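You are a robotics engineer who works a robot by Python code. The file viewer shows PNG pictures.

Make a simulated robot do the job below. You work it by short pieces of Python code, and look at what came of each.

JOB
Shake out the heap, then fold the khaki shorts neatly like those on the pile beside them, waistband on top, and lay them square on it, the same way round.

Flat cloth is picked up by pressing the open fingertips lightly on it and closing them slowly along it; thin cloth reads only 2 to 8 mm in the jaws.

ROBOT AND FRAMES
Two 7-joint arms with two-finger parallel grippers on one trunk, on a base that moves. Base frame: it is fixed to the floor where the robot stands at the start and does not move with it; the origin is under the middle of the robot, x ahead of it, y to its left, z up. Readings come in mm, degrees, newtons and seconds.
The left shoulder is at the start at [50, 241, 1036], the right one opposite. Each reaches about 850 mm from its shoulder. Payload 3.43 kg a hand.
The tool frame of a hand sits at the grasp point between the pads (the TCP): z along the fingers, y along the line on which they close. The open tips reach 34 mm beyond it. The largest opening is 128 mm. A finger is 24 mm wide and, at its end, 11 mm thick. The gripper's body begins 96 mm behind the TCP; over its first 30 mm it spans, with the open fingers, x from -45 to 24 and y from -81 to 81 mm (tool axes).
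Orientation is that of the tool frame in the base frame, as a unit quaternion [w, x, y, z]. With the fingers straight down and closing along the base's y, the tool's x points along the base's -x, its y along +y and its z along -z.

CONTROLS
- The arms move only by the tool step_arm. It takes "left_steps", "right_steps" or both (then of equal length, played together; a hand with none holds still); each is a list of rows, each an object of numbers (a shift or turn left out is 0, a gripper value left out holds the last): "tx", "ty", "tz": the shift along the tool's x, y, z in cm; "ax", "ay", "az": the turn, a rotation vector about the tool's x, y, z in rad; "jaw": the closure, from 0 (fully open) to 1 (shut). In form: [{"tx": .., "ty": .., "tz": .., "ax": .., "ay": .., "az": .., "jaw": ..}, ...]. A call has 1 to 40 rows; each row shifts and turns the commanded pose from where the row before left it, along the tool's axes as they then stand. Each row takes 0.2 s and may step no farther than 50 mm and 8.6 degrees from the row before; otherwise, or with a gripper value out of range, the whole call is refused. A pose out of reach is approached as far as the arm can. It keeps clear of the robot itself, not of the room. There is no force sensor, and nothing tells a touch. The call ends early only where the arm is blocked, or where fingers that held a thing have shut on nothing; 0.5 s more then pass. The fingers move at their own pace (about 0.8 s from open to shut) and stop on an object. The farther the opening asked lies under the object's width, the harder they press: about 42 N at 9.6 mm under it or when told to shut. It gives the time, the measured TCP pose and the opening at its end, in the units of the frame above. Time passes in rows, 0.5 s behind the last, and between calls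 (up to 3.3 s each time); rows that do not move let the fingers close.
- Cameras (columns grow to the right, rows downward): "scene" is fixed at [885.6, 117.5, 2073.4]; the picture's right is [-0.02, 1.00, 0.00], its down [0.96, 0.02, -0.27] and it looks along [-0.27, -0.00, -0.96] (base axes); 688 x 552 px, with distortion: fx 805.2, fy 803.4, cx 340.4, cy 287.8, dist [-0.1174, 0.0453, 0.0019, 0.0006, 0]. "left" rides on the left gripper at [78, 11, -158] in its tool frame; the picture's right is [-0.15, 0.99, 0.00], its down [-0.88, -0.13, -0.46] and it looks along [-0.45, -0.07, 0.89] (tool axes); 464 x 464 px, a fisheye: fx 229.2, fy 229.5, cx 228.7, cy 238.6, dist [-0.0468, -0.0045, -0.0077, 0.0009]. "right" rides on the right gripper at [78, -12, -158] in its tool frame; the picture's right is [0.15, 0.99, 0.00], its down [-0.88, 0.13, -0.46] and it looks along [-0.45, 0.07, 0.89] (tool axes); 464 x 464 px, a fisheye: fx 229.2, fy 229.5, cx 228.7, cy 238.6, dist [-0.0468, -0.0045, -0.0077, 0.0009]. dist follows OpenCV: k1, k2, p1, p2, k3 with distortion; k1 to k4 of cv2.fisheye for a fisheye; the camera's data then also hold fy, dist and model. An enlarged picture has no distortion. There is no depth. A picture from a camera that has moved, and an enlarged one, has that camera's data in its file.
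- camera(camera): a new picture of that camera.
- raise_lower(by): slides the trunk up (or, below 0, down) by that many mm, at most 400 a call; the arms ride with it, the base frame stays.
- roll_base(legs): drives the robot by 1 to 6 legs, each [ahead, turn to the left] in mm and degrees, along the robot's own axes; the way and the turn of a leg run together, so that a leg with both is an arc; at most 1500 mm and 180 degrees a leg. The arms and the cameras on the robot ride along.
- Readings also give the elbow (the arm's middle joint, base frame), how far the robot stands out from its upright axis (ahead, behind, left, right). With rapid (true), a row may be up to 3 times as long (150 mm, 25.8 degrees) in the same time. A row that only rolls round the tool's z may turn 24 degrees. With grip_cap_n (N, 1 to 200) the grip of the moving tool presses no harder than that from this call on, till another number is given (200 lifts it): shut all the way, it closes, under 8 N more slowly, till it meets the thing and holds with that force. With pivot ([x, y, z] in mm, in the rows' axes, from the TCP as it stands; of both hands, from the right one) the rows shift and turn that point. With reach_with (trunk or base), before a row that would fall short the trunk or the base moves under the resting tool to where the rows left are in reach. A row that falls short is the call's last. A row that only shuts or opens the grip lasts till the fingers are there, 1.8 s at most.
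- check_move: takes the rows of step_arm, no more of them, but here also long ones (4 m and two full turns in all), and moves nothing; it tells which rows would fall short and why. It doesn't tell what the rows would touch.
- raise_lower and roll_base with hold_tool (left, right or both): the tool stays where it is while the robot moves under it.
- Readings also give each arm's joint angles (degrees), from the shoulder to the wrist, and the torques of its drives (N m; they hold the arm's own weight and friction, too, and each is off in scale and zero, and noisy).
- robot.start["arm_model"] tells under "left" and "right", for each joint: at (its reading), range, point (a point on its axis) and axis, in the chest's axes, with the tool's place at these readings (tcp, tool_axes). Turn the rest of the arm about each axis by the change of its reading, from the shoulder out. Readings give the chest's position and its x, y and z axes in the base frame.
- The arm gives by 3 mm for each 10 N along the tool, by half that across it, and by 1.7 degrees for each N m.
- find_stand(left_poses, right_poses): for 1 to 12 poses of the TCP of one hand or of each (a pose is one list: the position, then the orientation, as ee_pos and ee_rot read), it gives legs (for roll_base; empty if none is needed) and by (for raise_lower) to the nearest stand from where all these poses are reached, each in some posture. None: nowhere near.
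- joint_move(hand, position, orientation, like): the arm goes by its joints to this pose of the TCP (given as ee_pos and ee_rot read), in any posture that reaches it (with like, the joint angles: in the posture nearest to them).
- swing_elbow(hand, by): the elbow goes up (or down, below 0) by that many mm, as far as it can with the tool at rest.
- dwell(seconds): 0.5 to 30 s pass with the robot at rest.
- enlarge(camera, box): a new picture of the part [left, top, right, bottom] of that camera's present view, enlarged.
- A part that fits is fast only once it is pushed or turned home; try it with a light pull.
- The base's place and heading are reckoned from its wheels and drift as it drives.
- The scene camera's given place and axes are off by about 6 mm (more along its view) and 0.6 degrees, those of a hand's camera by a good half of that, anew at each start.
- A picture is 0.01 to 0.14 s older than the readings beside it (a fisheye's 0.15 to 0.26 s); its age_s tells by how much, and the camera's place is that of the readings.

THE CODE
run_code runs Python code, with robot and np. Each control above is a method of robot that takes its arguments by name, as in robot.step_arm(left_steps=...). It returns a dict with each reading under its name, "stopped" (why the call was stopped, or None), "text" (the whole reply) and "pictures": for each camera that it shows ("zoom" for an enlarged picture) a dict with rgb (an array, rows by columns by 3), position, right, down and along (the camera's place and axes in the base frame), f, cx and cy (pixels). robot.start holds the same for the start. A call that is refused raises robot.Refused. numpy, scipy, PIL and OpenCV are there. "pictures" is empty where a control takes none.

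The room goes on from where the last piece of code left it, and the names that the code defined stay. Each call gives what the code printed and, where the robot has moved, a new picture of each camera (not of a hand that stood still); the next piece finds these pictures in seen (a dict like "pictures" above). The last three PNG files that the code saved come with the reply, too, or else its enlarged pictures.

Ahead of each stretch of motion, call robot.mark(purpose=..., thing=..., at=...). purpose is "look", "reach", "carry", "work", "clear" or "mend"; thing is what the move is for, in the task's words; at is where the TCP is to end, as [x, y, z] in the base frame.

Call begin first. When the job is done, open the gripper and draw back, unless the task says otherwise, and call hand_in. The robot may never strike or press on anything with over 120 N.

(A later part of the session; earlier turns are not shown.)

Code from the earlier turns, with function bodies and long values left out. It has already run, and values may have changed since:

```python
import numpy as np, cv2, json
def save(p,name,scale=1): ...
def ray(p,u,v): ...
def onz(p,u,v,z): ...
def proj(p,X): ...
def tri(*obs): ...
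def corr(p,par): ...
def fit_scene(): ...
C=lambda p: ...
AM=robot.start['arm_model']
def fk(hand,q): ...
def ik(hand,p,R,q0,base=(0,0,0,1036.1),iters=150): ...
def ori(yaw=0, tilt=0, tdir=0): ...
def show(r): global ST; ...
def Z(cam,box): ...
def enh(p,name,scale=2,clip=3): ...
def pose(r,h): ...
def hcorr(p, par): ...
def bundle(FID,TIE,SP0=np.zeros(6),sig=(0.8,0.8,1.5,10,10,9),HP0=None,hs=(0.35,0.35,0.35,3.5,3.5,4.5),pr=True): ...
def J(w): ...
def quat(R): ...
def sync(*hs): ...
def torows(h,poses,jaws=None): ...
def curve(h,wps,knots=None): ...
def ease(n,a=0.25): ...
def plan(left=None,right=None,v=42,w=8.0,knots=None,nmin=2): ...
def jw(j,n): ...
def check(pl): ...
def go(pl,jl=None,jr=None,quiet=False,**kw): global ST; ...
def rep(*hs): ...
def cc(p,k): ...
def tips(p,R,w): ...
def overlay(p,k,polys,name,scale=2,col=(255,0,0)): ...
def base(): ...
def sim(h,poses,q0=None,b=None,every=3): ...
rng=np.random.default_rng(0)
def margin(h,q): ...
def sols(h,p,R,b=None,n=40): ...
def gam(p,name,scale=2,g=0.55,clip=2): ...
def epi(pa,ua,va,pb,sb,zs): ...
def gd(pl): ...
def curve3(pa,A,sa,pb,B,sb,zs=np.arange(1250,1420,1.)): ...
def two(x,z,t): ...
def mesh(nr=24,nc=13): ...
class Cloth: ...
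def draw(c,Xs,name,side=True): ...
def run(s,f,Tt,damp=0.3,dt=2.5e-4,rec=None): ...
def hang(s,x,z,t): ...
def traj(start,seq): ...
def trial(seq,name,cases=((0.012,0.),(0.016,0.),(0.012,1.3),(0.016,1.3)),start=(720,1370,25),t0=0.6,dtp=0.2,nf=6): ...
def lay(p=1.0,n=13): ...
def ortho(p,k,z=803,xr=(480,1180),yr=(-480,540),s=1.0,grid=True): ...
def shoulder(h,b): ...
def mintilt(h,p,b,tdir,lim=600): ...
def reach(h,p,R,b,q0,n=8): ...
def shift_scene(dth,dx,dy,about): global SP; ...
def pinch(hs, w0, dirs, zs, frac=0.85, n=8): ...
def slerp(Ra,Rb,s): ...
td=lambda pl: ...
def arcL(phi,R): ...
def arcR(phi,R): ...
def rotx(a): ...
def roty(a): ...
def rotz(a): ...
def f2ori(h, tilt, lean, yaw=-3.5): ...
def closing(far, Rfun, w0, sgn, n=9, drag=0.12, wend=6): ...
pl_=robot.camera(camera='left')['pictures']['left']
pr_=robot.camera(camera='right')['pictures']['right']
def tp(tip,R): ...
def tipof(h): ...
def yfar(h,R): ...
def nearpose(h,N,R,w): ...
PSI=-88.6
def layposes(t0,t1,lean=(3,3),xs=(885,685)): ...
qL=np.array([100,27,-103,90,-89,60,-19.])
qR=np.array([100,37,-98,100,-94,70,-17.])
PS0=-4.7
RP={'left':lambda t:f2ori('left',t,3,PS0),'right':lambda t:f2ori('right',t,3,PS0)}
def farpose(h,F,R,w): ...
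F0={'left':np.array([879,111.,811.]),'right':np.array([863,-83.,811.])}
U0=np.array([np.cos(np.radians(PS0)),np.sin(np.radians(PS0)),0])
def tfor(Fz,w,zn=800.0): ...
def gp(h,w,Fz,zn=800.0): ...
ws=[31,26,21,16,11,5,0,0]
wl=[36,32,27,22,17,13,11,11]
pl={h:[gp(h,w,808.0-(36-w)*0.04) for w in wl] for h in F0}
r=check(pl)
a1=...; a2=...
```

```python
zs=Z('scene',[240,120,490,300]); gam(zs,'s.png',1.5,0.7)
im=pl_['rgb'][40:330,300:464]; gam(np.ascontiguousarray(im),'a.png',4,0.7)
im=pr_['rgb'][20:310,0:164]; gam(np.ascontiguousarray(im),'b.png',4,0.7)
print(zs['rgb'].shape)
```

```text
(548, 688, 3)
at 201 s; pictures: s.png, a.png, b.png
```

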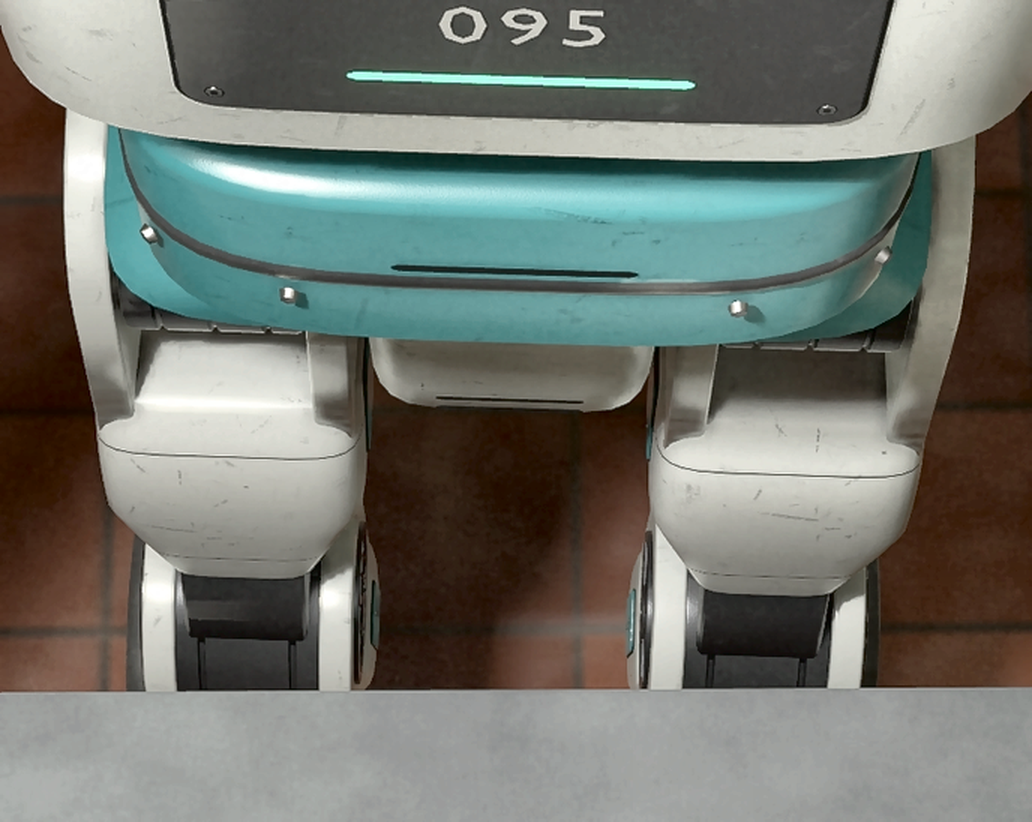

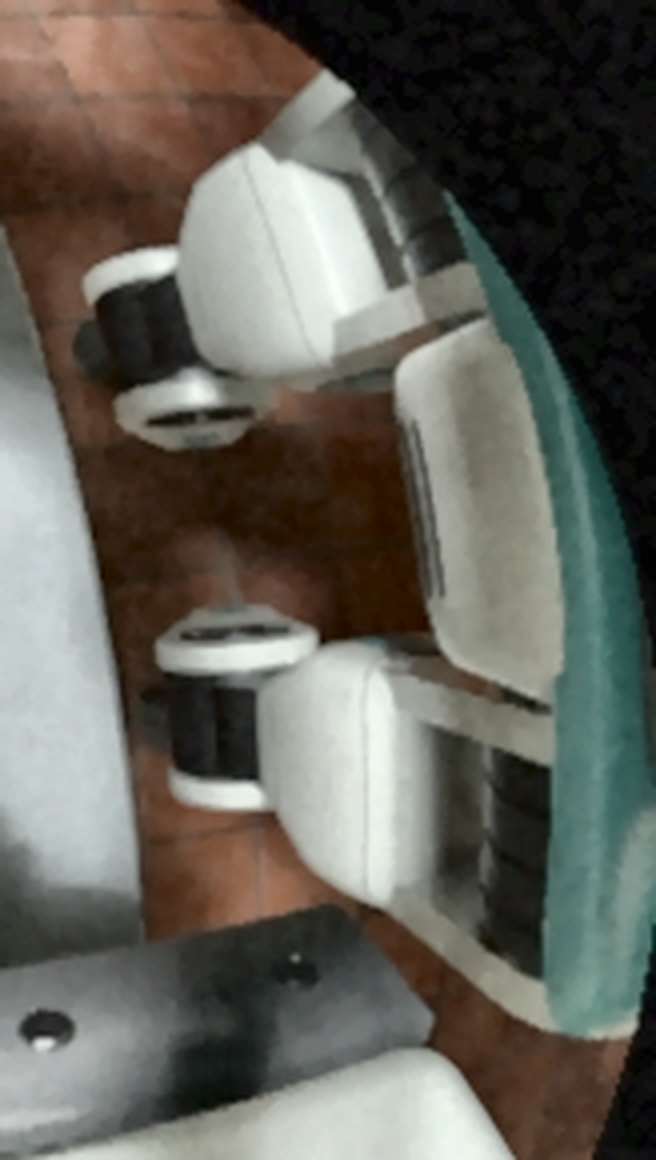

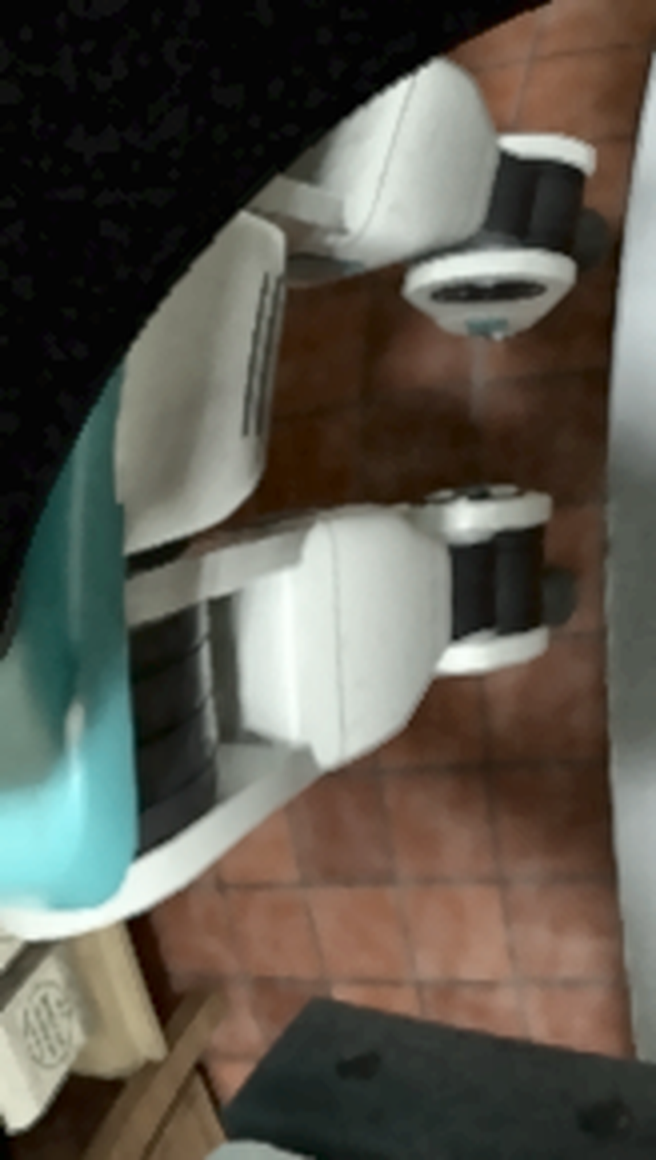

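```python
Sz=cc(zs,'s'); Lc=cc(pl_,'l'); Rc=cc(pr_,'r')
def l4(u,v): return (Lc,u/4+300-0.375,v/4+40-0.375)
def r4(u,v): return (Rc,u/4-0.375,v/4+20-0.375)
def s15(u,v): return (Sz,u/1.5,v/1.5)
for nm,obs in [('Lthigh outer',[s15(918,462),l4(368,895)]),('Lthigh inner',[s15(665,465),l4(368,685)]),('Rthigh outer',[s15(103,440),r4(340,755)]),
  ('hip plate L',[s15(965,290),l4(540,1015)]),('hip plate R',[s15(72,290),r4(110,915)]),('hip motor L',[s15(900,350),l4(482,930)]),('vent',[s15(583,402),l4(440,595)]),('knee L',[s15(828,650),l4(215,778)])]:
    X,res=tri(*obs); print(nm,(X-[299,127,0]).round(0),res)
```

```text
Lthigh outer [ 49. 193. 632.] [4.0, 4.0]
Lthigh inner [ 67.  74. 674.] [3.2, 3.2]
Rthigh outer [  50. -184.  656.] [0.4, 0.4]
hip plate L [ 27. 192. 787.] [0.6, 0.6]
hip plate R [  58. -168.  857.] [8.6, 8.6]
hip motor L [ 36. 172. 740.] [2.2, 2.2]
vent [ 60.  33. 739.] [0.1, 0.1]
knee L [ 94. 165. 474.] [6.9, 6.9]
at 201 s; pictures: none, as the robot has not moved
```

```python
print(AM['left']['range'],AM['right']['range'])
def layposes(t0,t1,lean=(3,3),xs=(883,688),y0=-455,z0=1080):
    out={}
    for h,x,ln in zip(('left','right'),xs,lean):
        L=[]
        for s in np.linspace(0,1,6):
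            y=y0+s*(-212-y0); z=z0-s*(z0-845); L.append(tp((x+(y+217)*-0.024,y,z),f2ori(h,t0+(t1-t0)*s,ln,PSI)))
        out[h]=L
    return out
for (bx,by,bh) in [(283,129,-55),(283,129,-60),(285,90,-55),(288,60,-50),(285,60,-55),(290,30,-48),(290,0,-45),(288,0,-50)]:
    for t0,t1 in [(50,20),(42,20)]:
        lp=layposes(t0,t1); res=[]
        for h,q0 in(('left',qL),('right',qR)):
            q,e0=reach(h,*lp[h][0],(bx,by,bh,1221),q0,4); q2,wst=sim(h,lp[h],q,(bx,by,bh,1221),0); res.append((q,np.round(q2).astype(int).tolist(),float(round(wst,1))))
        print((bx,by,bh),(t0,t1),res)
lp=layposes(45,20)
fs=robot.find_stand(left_poses=[[float(v) for v in list(p)+list(quat(R))] for p,R in lp['left']],right_poses=[[float(v) for v in list(p)+list(quat(R))] for p,R in lp['right']])
print(fs['text'])
```

```text
[[-66.0, 170.0], [-23.0, 147.0], [-147.0, 147.0], [2.0, 144.0], [-164.0, 164.0], [-115.0, 115.0], [-172.0, 172.0]] [[-66.0, 170.0], [-23.0, 147.0], [-147.0, 147.0], [2.0, 144.0], [-164.0, 164.0], [-115.0, 115.0], [-172.0, 172.0]]
(283, 129, -55) (50, 20) [([92, 8, -78, 7, -67, 55, -135], [80, 45, -97, 66, -82, 56, -106], 2.1), ([100, -20, -109, 34, -116, 80, 0], [72, -21, -90, 51, -127, 86, 17], 5.1)]
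(283, 129, -55) (42, 20) [([94, 4, -82, 4, -70, 60, -131], [78, 15, -86, 4, -74, 78, -141], 52.3), ([97, -21, -91, 24, -125, 83, -11], [72, -21, -90, 51, -127, 86, 17], 5.1)]
(283, 129, -60) (50, 20) [([91, 27, -84, 35, -70, 50, -120], [82, 54, -101, 73, -82, 53, -103], 0.1), ([94, -21, -90, 36, -137, 82, -4], [71, -21, -90, 56, -129, 83, 17], 24.0)]
(283, 129, -60) (42, 20) [([95, 12, -84, 8, -69, 62, -130], [81, 54, -99, 73, -83, 54, -103], 3.7), ([97, -21, -90, 31, -126, 80, -9], [71, -21, -90, 56, -129, 83, 17], 24.0)]
(285, 90, -55) (50, 20) [([91, 27, -84, 43, -71, 49, -118], [82, 53, -101, 76, -83, 53, -104], 0.3), ([103, -19, -109, 44, -115, 85, 7], [70, -21, -90, 58, -129, 89, 23], 11.4)]
(285, 90, -55) (42, 20) [([95, 17, -85, 24, -71, 61, -122], [82, 53, -100, 76, -83, 54, -104], 0.4), ([103, -19, -106, 37, -109, 84, -1], [70, -21, -90, 58, -129, 89, 23], 11.4)]
(288, 60, -50) (50, 20) [([91, 25, -84, 45, -71, 50, -118], [82, 49, -101, 76, -83, 54, -106], 0.2), ([105, -11, -109, 59, -115, 91, 16], [78, -21, -100, 60, -116, 87, 32], 0.4)]
(288, 60, -50) (42, 20) [([94, 15, -85, 28, -71, 61, -121], [82, 49, -100, 76, -83, 54, -105], 0.2), ([106, -10, -106, 54, -108, 89, 10], [78, -21, -100, 60, -116, 87, 33], 0.5)]
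(285, 60, -55) (50, 20) [([92, 35, -87, 54, -72, 47, -113], [83, 58, -103, 81, -83, 52, -104], 0.0), ([104, -20, -108, 48, -115, 88, 11], [69, -21, -90, 62, -130, 90, 27], 19.0)]
(285, 60, -55) (42, 20) [([95, 28, -88, 43, -72, 58, -114], [83, 58, -102, 81, -83, 52, -104], 0.1), ([105, -19, -105, 43, -108, 87, 4], [69, -21, -90, 62, -130, 90, 27], 19.0)]
(290, 30, -48) (50, 20) [([91, 28, -85, 53, -72, 49, -115], [82, 51, -101, 80, -83, 54, -106], 0.1), ([107, -10, -108, 65, -113, 95, 21], [75, -21, -97, 62, -120, 91, 36], 0.5)]
(290, 30, -48) (42, 20) [([94, 21, -86, 41, -72, 59, -116], [82, 51, -100, 80, -84, 54, -106], 0.1), ([107, -7, -106, 62, -107, 93, 16], [75, -21, -97, 62, -120, 91, 36], 0.5)]
(290, 0, -45) (50, 20) [([91, 29, -85, 56, -72, 49, -115], [82, 51, -101, 81, -83, 54, -108], 0.1), ([108, -8, -108, 70, -112, 98, 26], [74, -21, -97, 65, -120, 93, 41], 0.5)]
(290, 0, -45) (42, 20) [([94, 22, -86, 46, -72, 59, -115], [82, 52, -100, 81, -84, 54, -108], 0.4), ([109, -5, -105, 68, -106, 96, 22], [74, -21, -97, 65, -120, 93, 41], 0.5)]
(288, 0, -50) (50, 20) [([92, 39, -88, 65, -72, 47, -111], [84, 60, -104, 86, -83, 52, -106], 0.1), ([107, -15, -108, 62, -112, 96, 22], [67, -21, -90, 68, -131, 95, 35], 18.6)]
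(288, 0, -50) (42, 20) [([95, 33, -88, 56, -73, 57, -110], [83, 60, -102, 86, -84, 53, -106], 0.1), ([108, -13, -105, 60, -106, 94, 18], [67, -21, -90, 68, -131, 95, 35], 18.6)]
legs: [[0.0, -78.7], [382.4, 0.0], [0.0, 78.7]]
by: 0.0
at 201 s; pictures: scene
```

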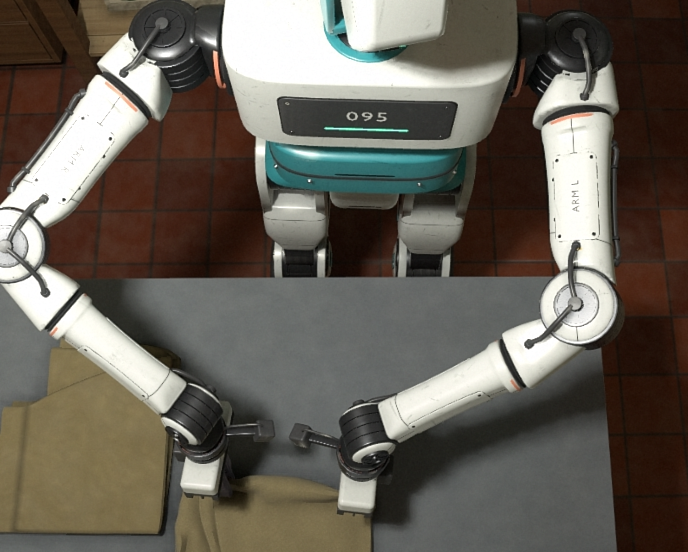

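```python
TL,TR=tipof('left'),tipof('right'); print(TL,TR,np.linalg.norm(TL-TR))
GR={'left':TL.copy(),'right':TR.copy()}
pl=plan(**{h:[tp(GR[h]+U0*8+[0,0,45],RP[h](17)),tp(GR[h]+U0*30+[0,0,170],RP[h](19)),tp(GR[h]+U0*30+[0,0,305],RP[h](22))] for h in GR},v=28)
r=check(pl)
if 'every row is in reach' in r['text']:
    robot.mark(purpose='carry',thing='folded khaki shorts, to the pile',at=[883,-210,880])
    go(pl)
```

```text
[869.8 111.8 805.4] [853.8 -82.2 805.4] 194.65867563507155
14 rows; every row is in reach
left pos [ 887.4  112.8 1141.7] err [ 0.2  0.7 -0.2] aerr 0.2 w 9.1 q [112.8, 8.0, -99.1, 69.6, -83.7, 78.4, -32.7] elbow [641.0, 386.0, 1338.0]
right pos [ 872.   -84.9 1141.9] err [1.1 0.5 0. ] aerr 0.2 w 10.5 q [113.4, 39.6, -98.2, 89.9, -88.0, 81.3, -36.9] elbow [574.0, -302.0, 1318.0]
t 204.3 chest [299.8, 126.8, 1221.2] base [302.6, 128.7, -1.2]
at 204 s; pictures: scene, right, left
```

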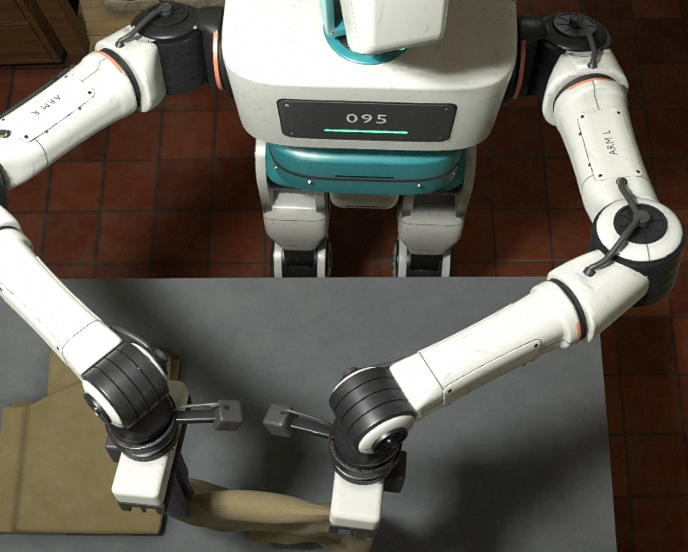

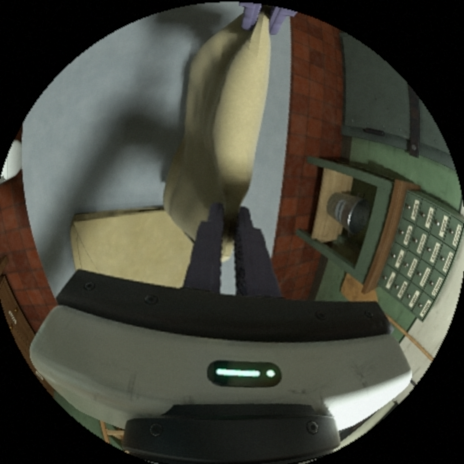

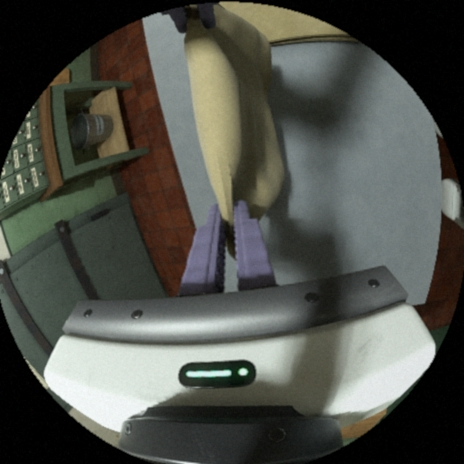

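```python
a1=Z('left',[160,40,330,240]); gam(a1,'a.png',2,0.5)
a2=Z('right',[130,50,300,280]); gam(a2,'b.png',2,0.5)
a3=Z('scene',[120,440,400,552]); gam(a3,'c.png',1.5,0.6)
```

```text
at 207 s; pictures: a.png, b.png, c.png
```

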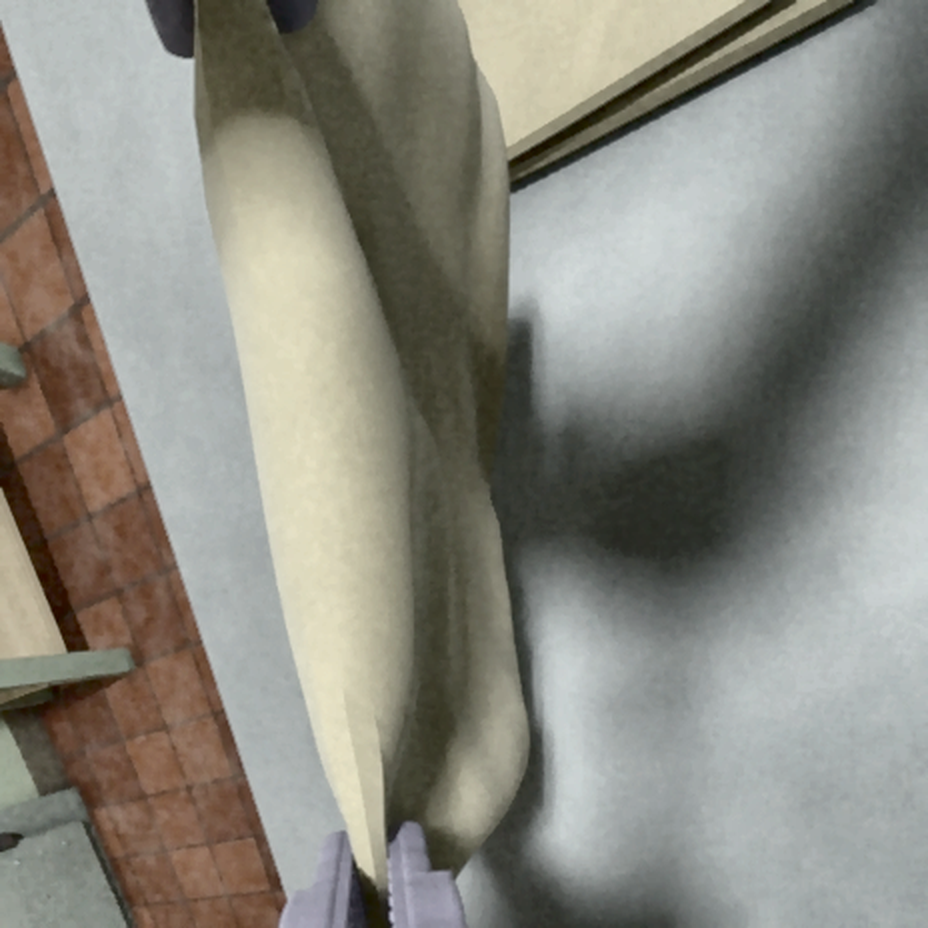

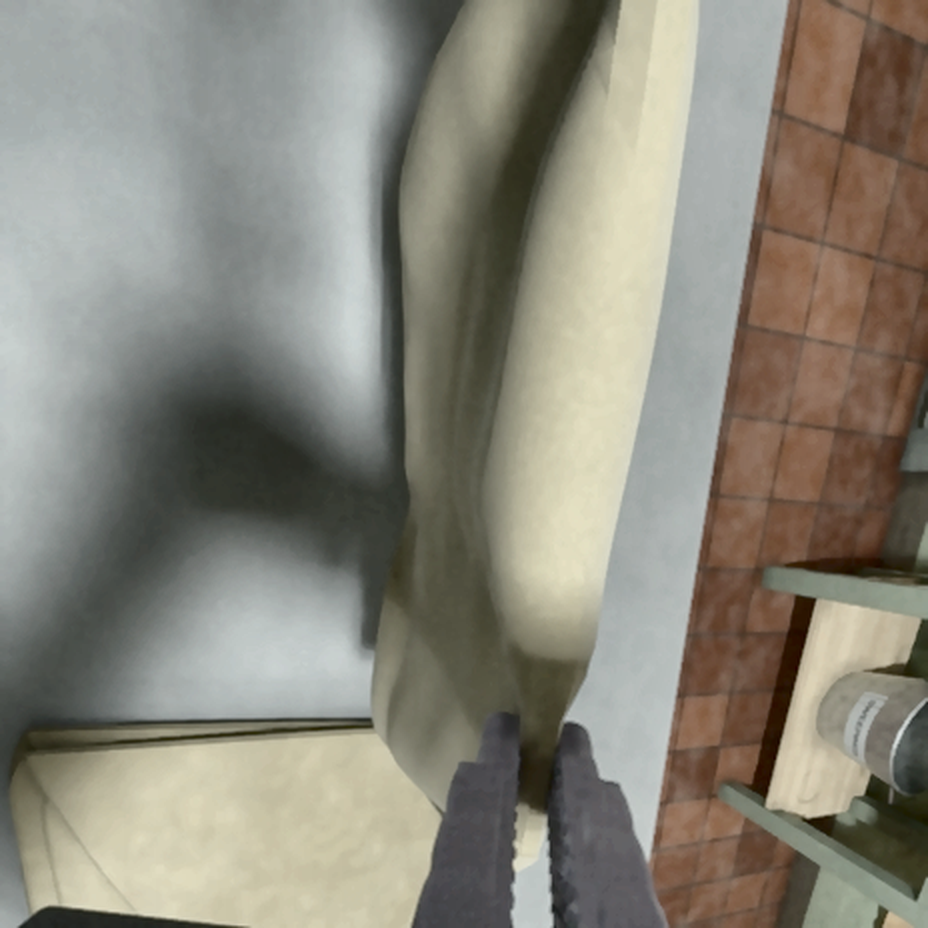

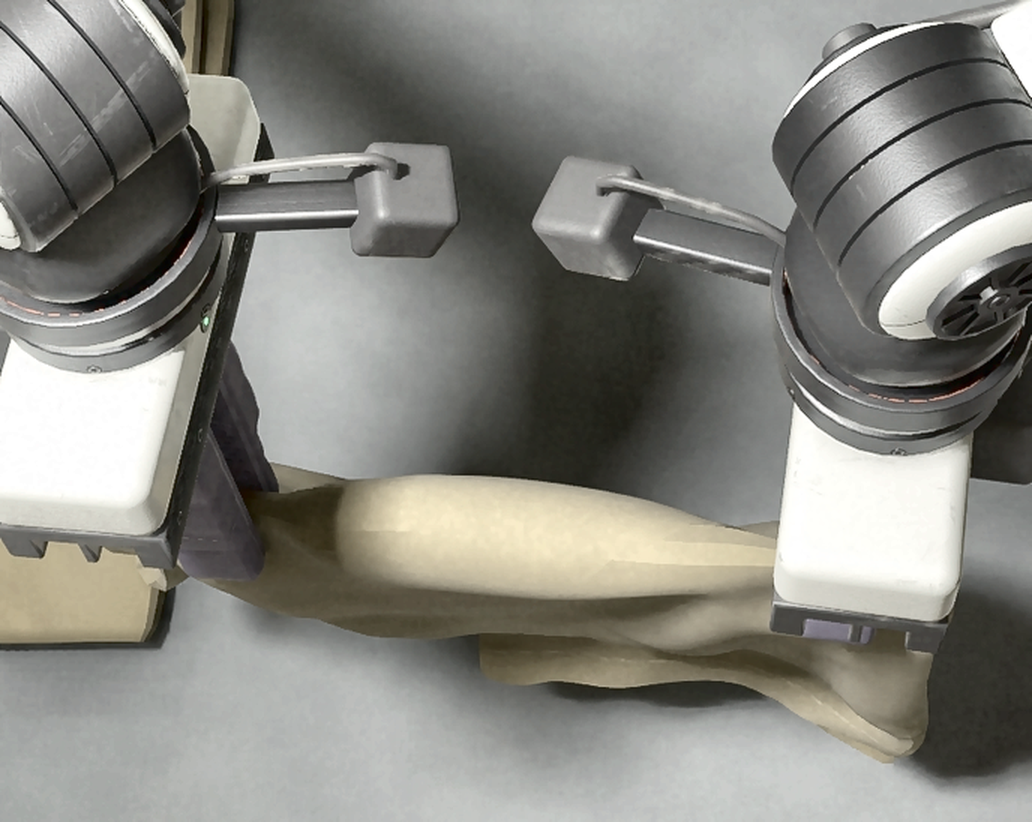

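```python
A3=cc(a3,'s')
for z in (805,830,860,890):
    p1=onz(A3,482/1.5,678/1.5,z); p2=onz(A3,895/1.5,762/1.5,z); print(z,p1.round(0),p2.round(0),np.linalg.norm(p1-p2).round(0))
from scipy.optimize import minimize
def roll(b,legs,n=20):
    x,y,th=b; out=[]
    for d,t in legs:
        for i in range(n):
            a=np.radians(th+t/n/2); x+=d/n*np.cos(a); y+=d/n*np.sin(a); th+=t/n; out.append((x,y,th))
    return np.array(out)
HIP=np.array([(60,195),(60,-195),(120,130),(120,-130),(-100,195),(-100,-195)])
def clear(P):
    m=1e9
    for x,y,th in P:
        c,s=np.cos(np.radians(th)),np.sin(np.radians(th)); X=x+c*HIP[:,0]-s*HIP[:,1]; Y=y+s*HIP[:,0]+c*HIP[:,1]
        m=min(m,((515-0.06*Y)-X).min())
    return m
def layposes(t0,t1,lean=(3,3),xs=(885,690),y0=-460,z0=1085):
    out={}
    for h,x,ln in zip(('left','right'),xs,lean):
        L=[]
        for s in np.linspace(0,1,6):
            y=y0+s*(-215-y0); z=z0-s*(z0-838); L.append(tp((x,y,z),f2ori(h,t0+(t1-t0)*s,ln,-89.3)))
        L.append(tp((x,-175,845),f2ori(h,t1-6,ln,-89.3)))
        out[h]=L
    return out
for (bx,by,bh) in [(295,30,-45),(298,0,-40),(298,-20,-38),(302,-40,-34),(305,-70,-30)]:
    for t0,t1 in [(48,14),(40,14)]:
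        lp=layposes(t0,t1); res=[]
        for h,q0 in(('left',qL),('right',qR)):
            q,e0=reach(h,*lp[h][0],(bx,by,bh,1221),q0,4); q2,wst=sim(h,lp[h],q,(bx,by,bh,1221),0); res.append((q,np.round(q2).astype(int).tolist(),float(round(wst,1))))
        print((bx,by,bh),round(clear([(bx,by,bh)])),(t0,t1),res)
```

```text
805 [938. -36. 805.] [967. 136. 805.] 174.0
830 [938. -33. 830.] [966. 136. 830.] 171.0
860 [936. -29. 860.] [964. 136. 860.] 167.0
890 [935. -25. 890.] [962. 135. 890.] 163.0
(295, 30, -45) 32 (48, 14) [([92, 19, -83, 43, -72, 53, -118], [85, 43, -103, 74, -84, 67, -105], 0.1), ([108, -3, -108, 70, -111, 96, 23], [81, -15, -101, 68, -103, 81, 40], 0.1)]
(295, 30, -45) 32 (40, 14) [([95, 8, -84, 24, -71, 64, -123], [85, 43, -102, 74, -84, 67, -105], 0.2), ([109, -1, -105, 67, -105, 94, 18], [83, -16, -103, 68, -101, 80, 40], 0.1)]
(298, 0, -40) 39 (48, 14) [([92, 16, -83, 45, -71, 54, -119], [86, 40, -103, 74, -83, 67, -107], 0.1), ([110, 2, -108, 79, -109, 101, 30], [82, -12, -101, 74, -103, 82, 48], 0.1)]
(298, 0, -40) 39 (40, 14) [([95, 7, -84, 28, -71, 64, -122], [85, 40, -102, 74, -84, 67, -107], 0.2), ([110, 5, -105, 77, -104, 98, 26], [83, -13, -103, 74, -102, 81, 48], 0.1)]
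(298, -20, -38) 42 (48, 14) [([92, 17, -83, 48, -71, 54, -118], [86, 40, -103, 75, -84, 67, -108], 0.1), ([110, 3, -108, 82, -108, 103, 33], [81, -13, -101, 75, -103, 83, 51], 0.1)]
(298, -20, -38) 42 (40, 14) [([95, 8, -84, 33, -71, 64, -121], [85, 40, -102, 75, -84, 67, -108], 0.1), ([111, 6, -105, 80, -103, 100, 30], [83, -13, -103, 75, -101, 82, 51], 0.1)]
(302, -40, -34) 41 (48, 14) [([91, 14, -82, 48, -71, 54, -120], [85, 37, -103, 74, -84, 67, -110], 0.1), ([111, 6, -107, 88, -106, 107, 39], [81, -10, -101, 79, -103, 84, 57], 0.1)]
(302, -40, -34) 41 (40, 14) [([95, 5, -83, 33, -71, 64, -122], [85, 37, -102, 74, -84, 68, -110], 0.1), ([112, 10, -105, 87, -101, 103, 35], [83, -11, -103, 79, -101, 82, 57], 0.1)]
(305, -70, -30) 42 (48, 14) [([91, 13, -82, 50, -71, 55, -120], [85, 36, -103, 75, -84, 68, -112], 0.1), ([112, 8, -107, 93, -103, 110, 45], [82, -10, -102, 81, -103, 84, 63], 0.1)]
(305, -70, -30) 42 (40, 14) [([95, 5, -83, 38, -71, 64, -122], [85, 36, -102, 75, -84, 68, -112], 0.1), ([113, 12, -105, 92, -99, 106, 42], [83, -10, -104, 81, -101, 83, 63], 0.1)]
at 207 s; pictures: none, as the robot has not moved
```

```python
print(onz(cc(a2,'r'),363/2,652/2,800).round(0), onz(cc(a1,'l'),535/2,297/2,800).round(0), onz(cc(a1,'l'),548/2,815/2,800).round(0))
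a4=Z('scene',[225,500,385,552]); gam(a4,'c.png',1.5,0.6)
o1=ortho(a1,'l',800,(760,1100),(-220,220),2); o2=ortho(a2,'r',800,(760,1100),(-220,220),2); o3=ortho(a3,'s',800,(760,1100),(-220,220),2)
save(np.vstack([np.hstack([o1,o2]),np.hstack([o3,o3*0])]),'o.png')
```

```text
[ 870. -120.  800.] [ 869. -120.  800.] [900. 188. 800.]
at 207 s; pictures: c.png, o.png
```

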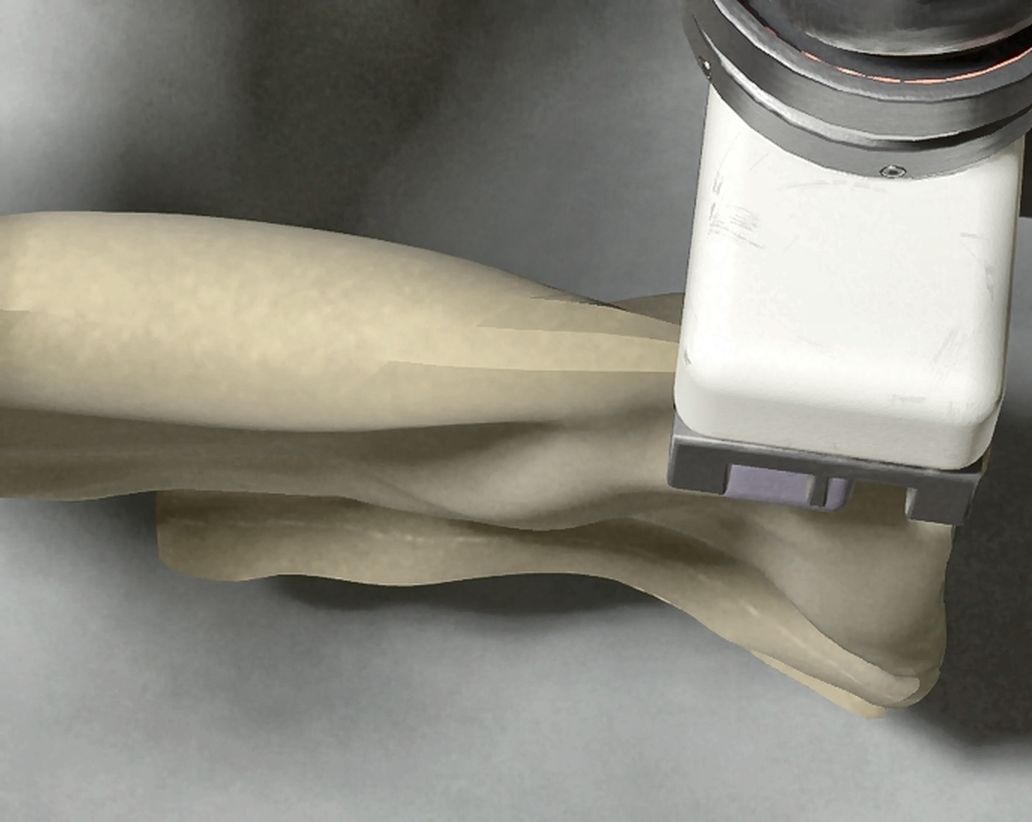

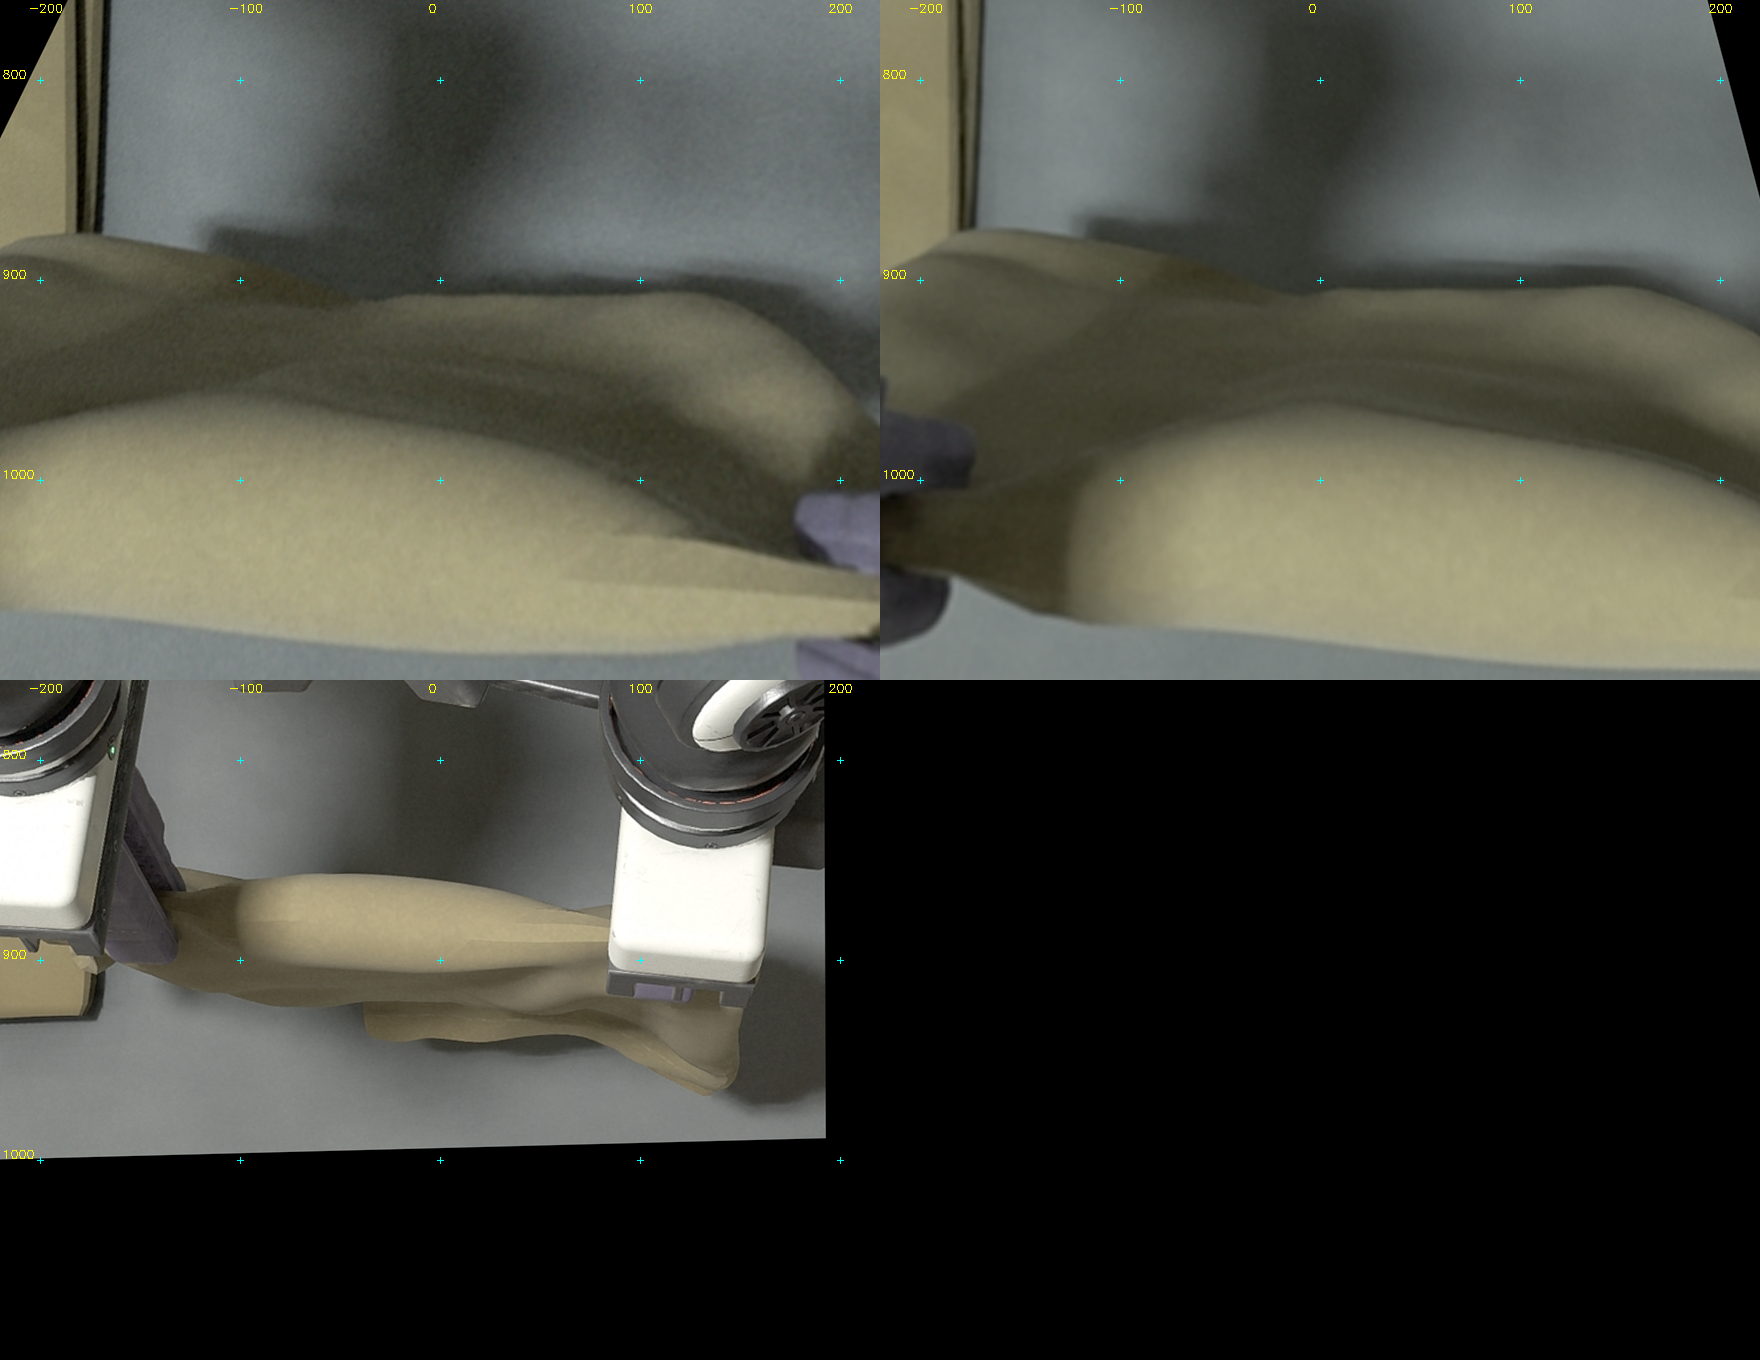

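```python
b_now=(302.6,128.7,-1.2); goal=np.array([298,4,-41.])
best=[]
for trial in range(40):
    x0=np.array([-150,0,60,-45,130,5])+rng.normal(0,1,6)*[50,10,50,15,50,15]
    def legs_(x): return [(x[0],x[1]),(x[2],x[3]),(x[4],x[5])]
    f=lambda x:sum(np.hypot(d,3.5*t) for d,t in legs_(x))
    cons=[{'type':'eq','fun':lambda x:roll(b_now,legs_(x),8)[-1]-goal},{'type':'ineq','fun':lambda x:clear(roll(b_now,legs_(x),8))-35}]
    r_=minimize(f,x0,constraints=cons,method='SLSQP')
    if r_.success: best.append((round(r_.fun),np.round(r_.x,1).tolist()))
best.sort(); print(best[:6])
# two legs
for t1 in (0,5,10,15,20,-10,-20):
    from scipy.optimize import fsolve
    s_=fsolve(lambda x:roll(b_now,[(x[0],t1),(x[1],-39.8-t1)])[-1][:2]-goal[:2],[-200,200]); print(t1,s_.round(0))
```

```text
[(475, [-148.9, -16.9, 61.0, -40.6, 147.7, 17.7]), (475, [-148.9, -16.9, 61.0, -40.6, 147.7, 17.7]), (475, [-148.9, -16.9, 61.0, -40.6, 147.7, 17.7]), (475, [-148.9, -16.9, 61.0, -40.6, 147.7, 17.7]), (475, [-148.9, -16.9, 61.0, -40.6, 147.7, 17.7]), (475, [-148.9, -16.9, 61.0, -40.6, 147.7, 17.7])]
0 [-347.  374.]
5 [-352.  375.]
10 [-356.  376.]
15 [-360.  377.]
20 [-364.  377.]
-10 [-335.  370.]
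-20 [-322.  364.]
at 207 s; pictures: none, as the robot has not moved
```

```python
robot.mark(purpose='carry',thing='folded khaki shorts, to the pile',at=[883,-210,880])
ST=robot.roll_base(legs=[[-149,-17],[61,-40.6],[148,17.7]]); sync(); print(ST['stopped']); rep()
```

```text
stopped in leg 3: the robot was blocked (the scanner: something stands in the base's way); the commanded pose is now the measured one
left pos [ 712.2 -402.7 1141.5] err [0. 0. 0.] aerr 0.0 w 8.4 q [112.7, 8.1, -99.0, 69.7, -83.8, 78.2, -32.7] elbow [714.0, -35.0, 1338.0]
right pos [ 568.  -537.8 1141.7] err [0. 0. 0.] aerr 0.0 w 9.8 q [113.4, 39.4, -98.2, 90.0, -88.2, 81.5, -36.1] elbow [202.0, -498.0, 1319.0]
t 216.1 chest [286.5, 3.1, 1221.3] base [284.1, 4.9, -43.2]
at 216 s; pictures: scene, right, left
```

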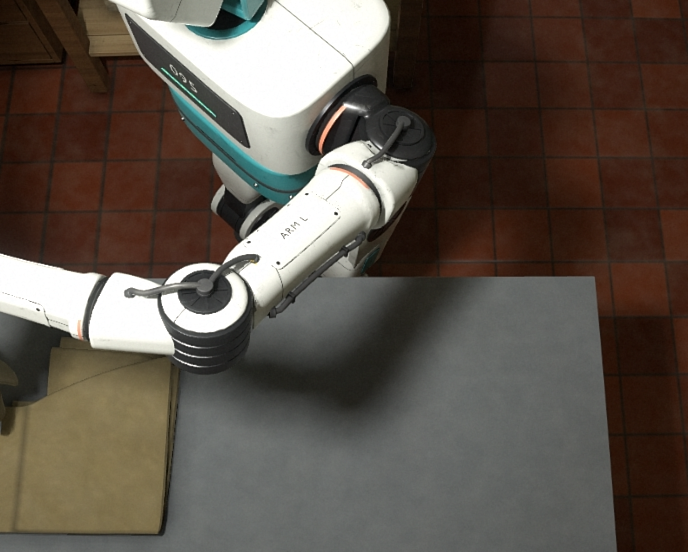

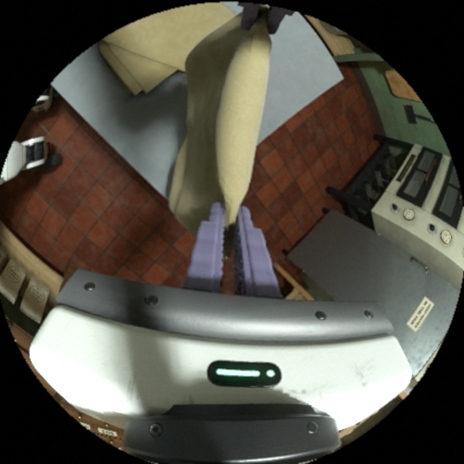

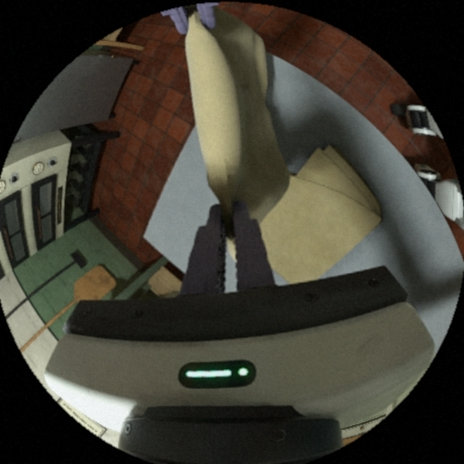

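```python
print(ST['text'][:300])
CL={'l':seen['left'],'r':seen['right'],'s':seen['scene']}
a1=Z('left',[240,130,400,300]); a2=Z('right',[90,10,230,130])
print(a1['f'],a2['f'])
o1=ortho(a1,'l',829,(560,980),(-500,-120),2); o2=ortho(a2,'r',829,(560,980),(-500,-120),2); o3=ortho(seen['scene'],'s',829,(560,980),(-500,-120),2)
save(np.hstack([o1,o2,o3]),'o.png'); gam(a1,'a.png',2,0.6)
```

```text
clock: 216.1
left_ee_pos: [712.2, -402.7, 1141.5]
left_ee_rot: [0.046, -0.354, 0.915, -0.186]
left_gripper_width: 8.4
left_joint angles: [112.7, 8.1, -99.0, 69.7, -83.8, 78.2, -32.7]
left_joint torques: [16.06, 2.33, 5.85, -2.26, -0.48, -0.29, 0.04]
left_elbow: [714.0, -35.0, 1338.0]
right_ee_pos: [
428.8 215.3
at 216 s; pictures: a.png
```

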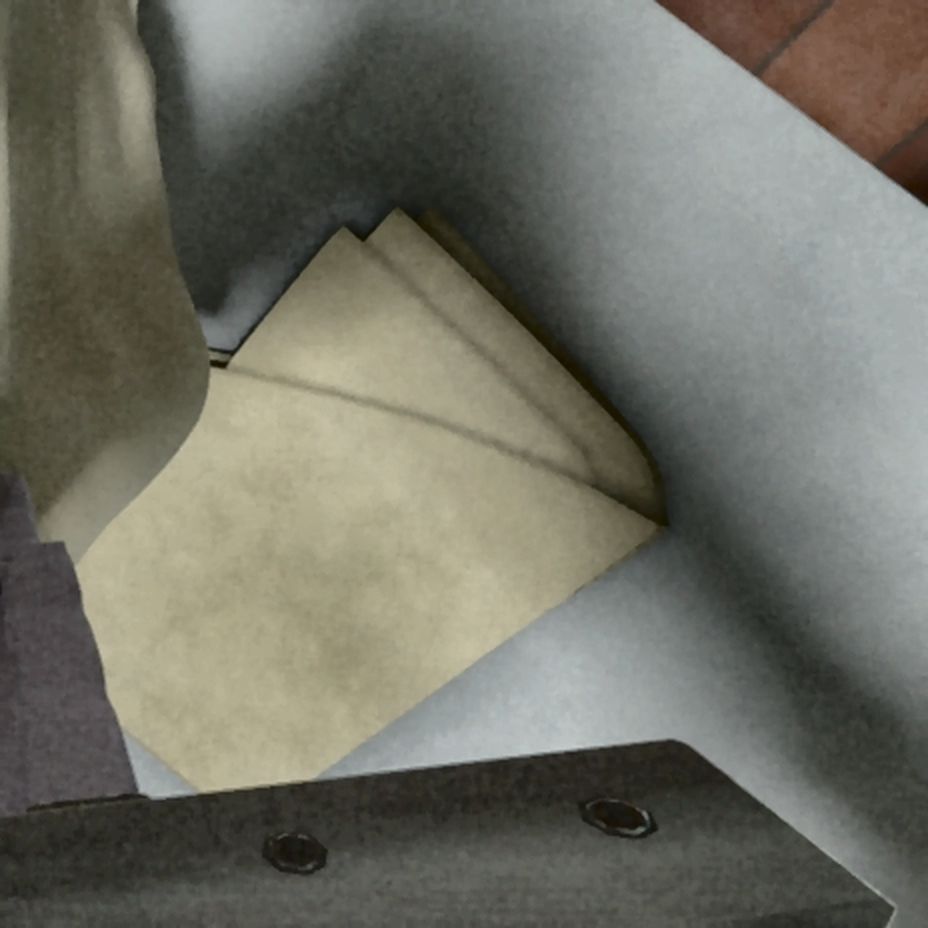

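```python
save(np.hstack([o1,o2]),'o.png'); save(o3,'o3.png')
A1=cc(a1,'l')
for nm,u,v in [('hem top',345,227),('hem 2',398,208),('fold near',662,523),('far edge',130,735),('far edge',200,790),('fold edge',320,775),('fold edge',500,645)]:
    print(nm,onz(A1,u/2,v/2,829.5).round(1))
```

```text
hem top [ 639.4 -381.1  829.5]
hem 2 [ 621.8 -368.9  829.5]
fold near [ 652.8 -185.5  829.5]
far edge [ 924.8 -276.3  829.5]
far edge [ 923.5 -220.4  829.5]
fold edge [ 861.4 -183.   829.5]
fold edge [ 738.9 -183.4  829.5]
at 216 s; pictures: o.png, o3.png
```

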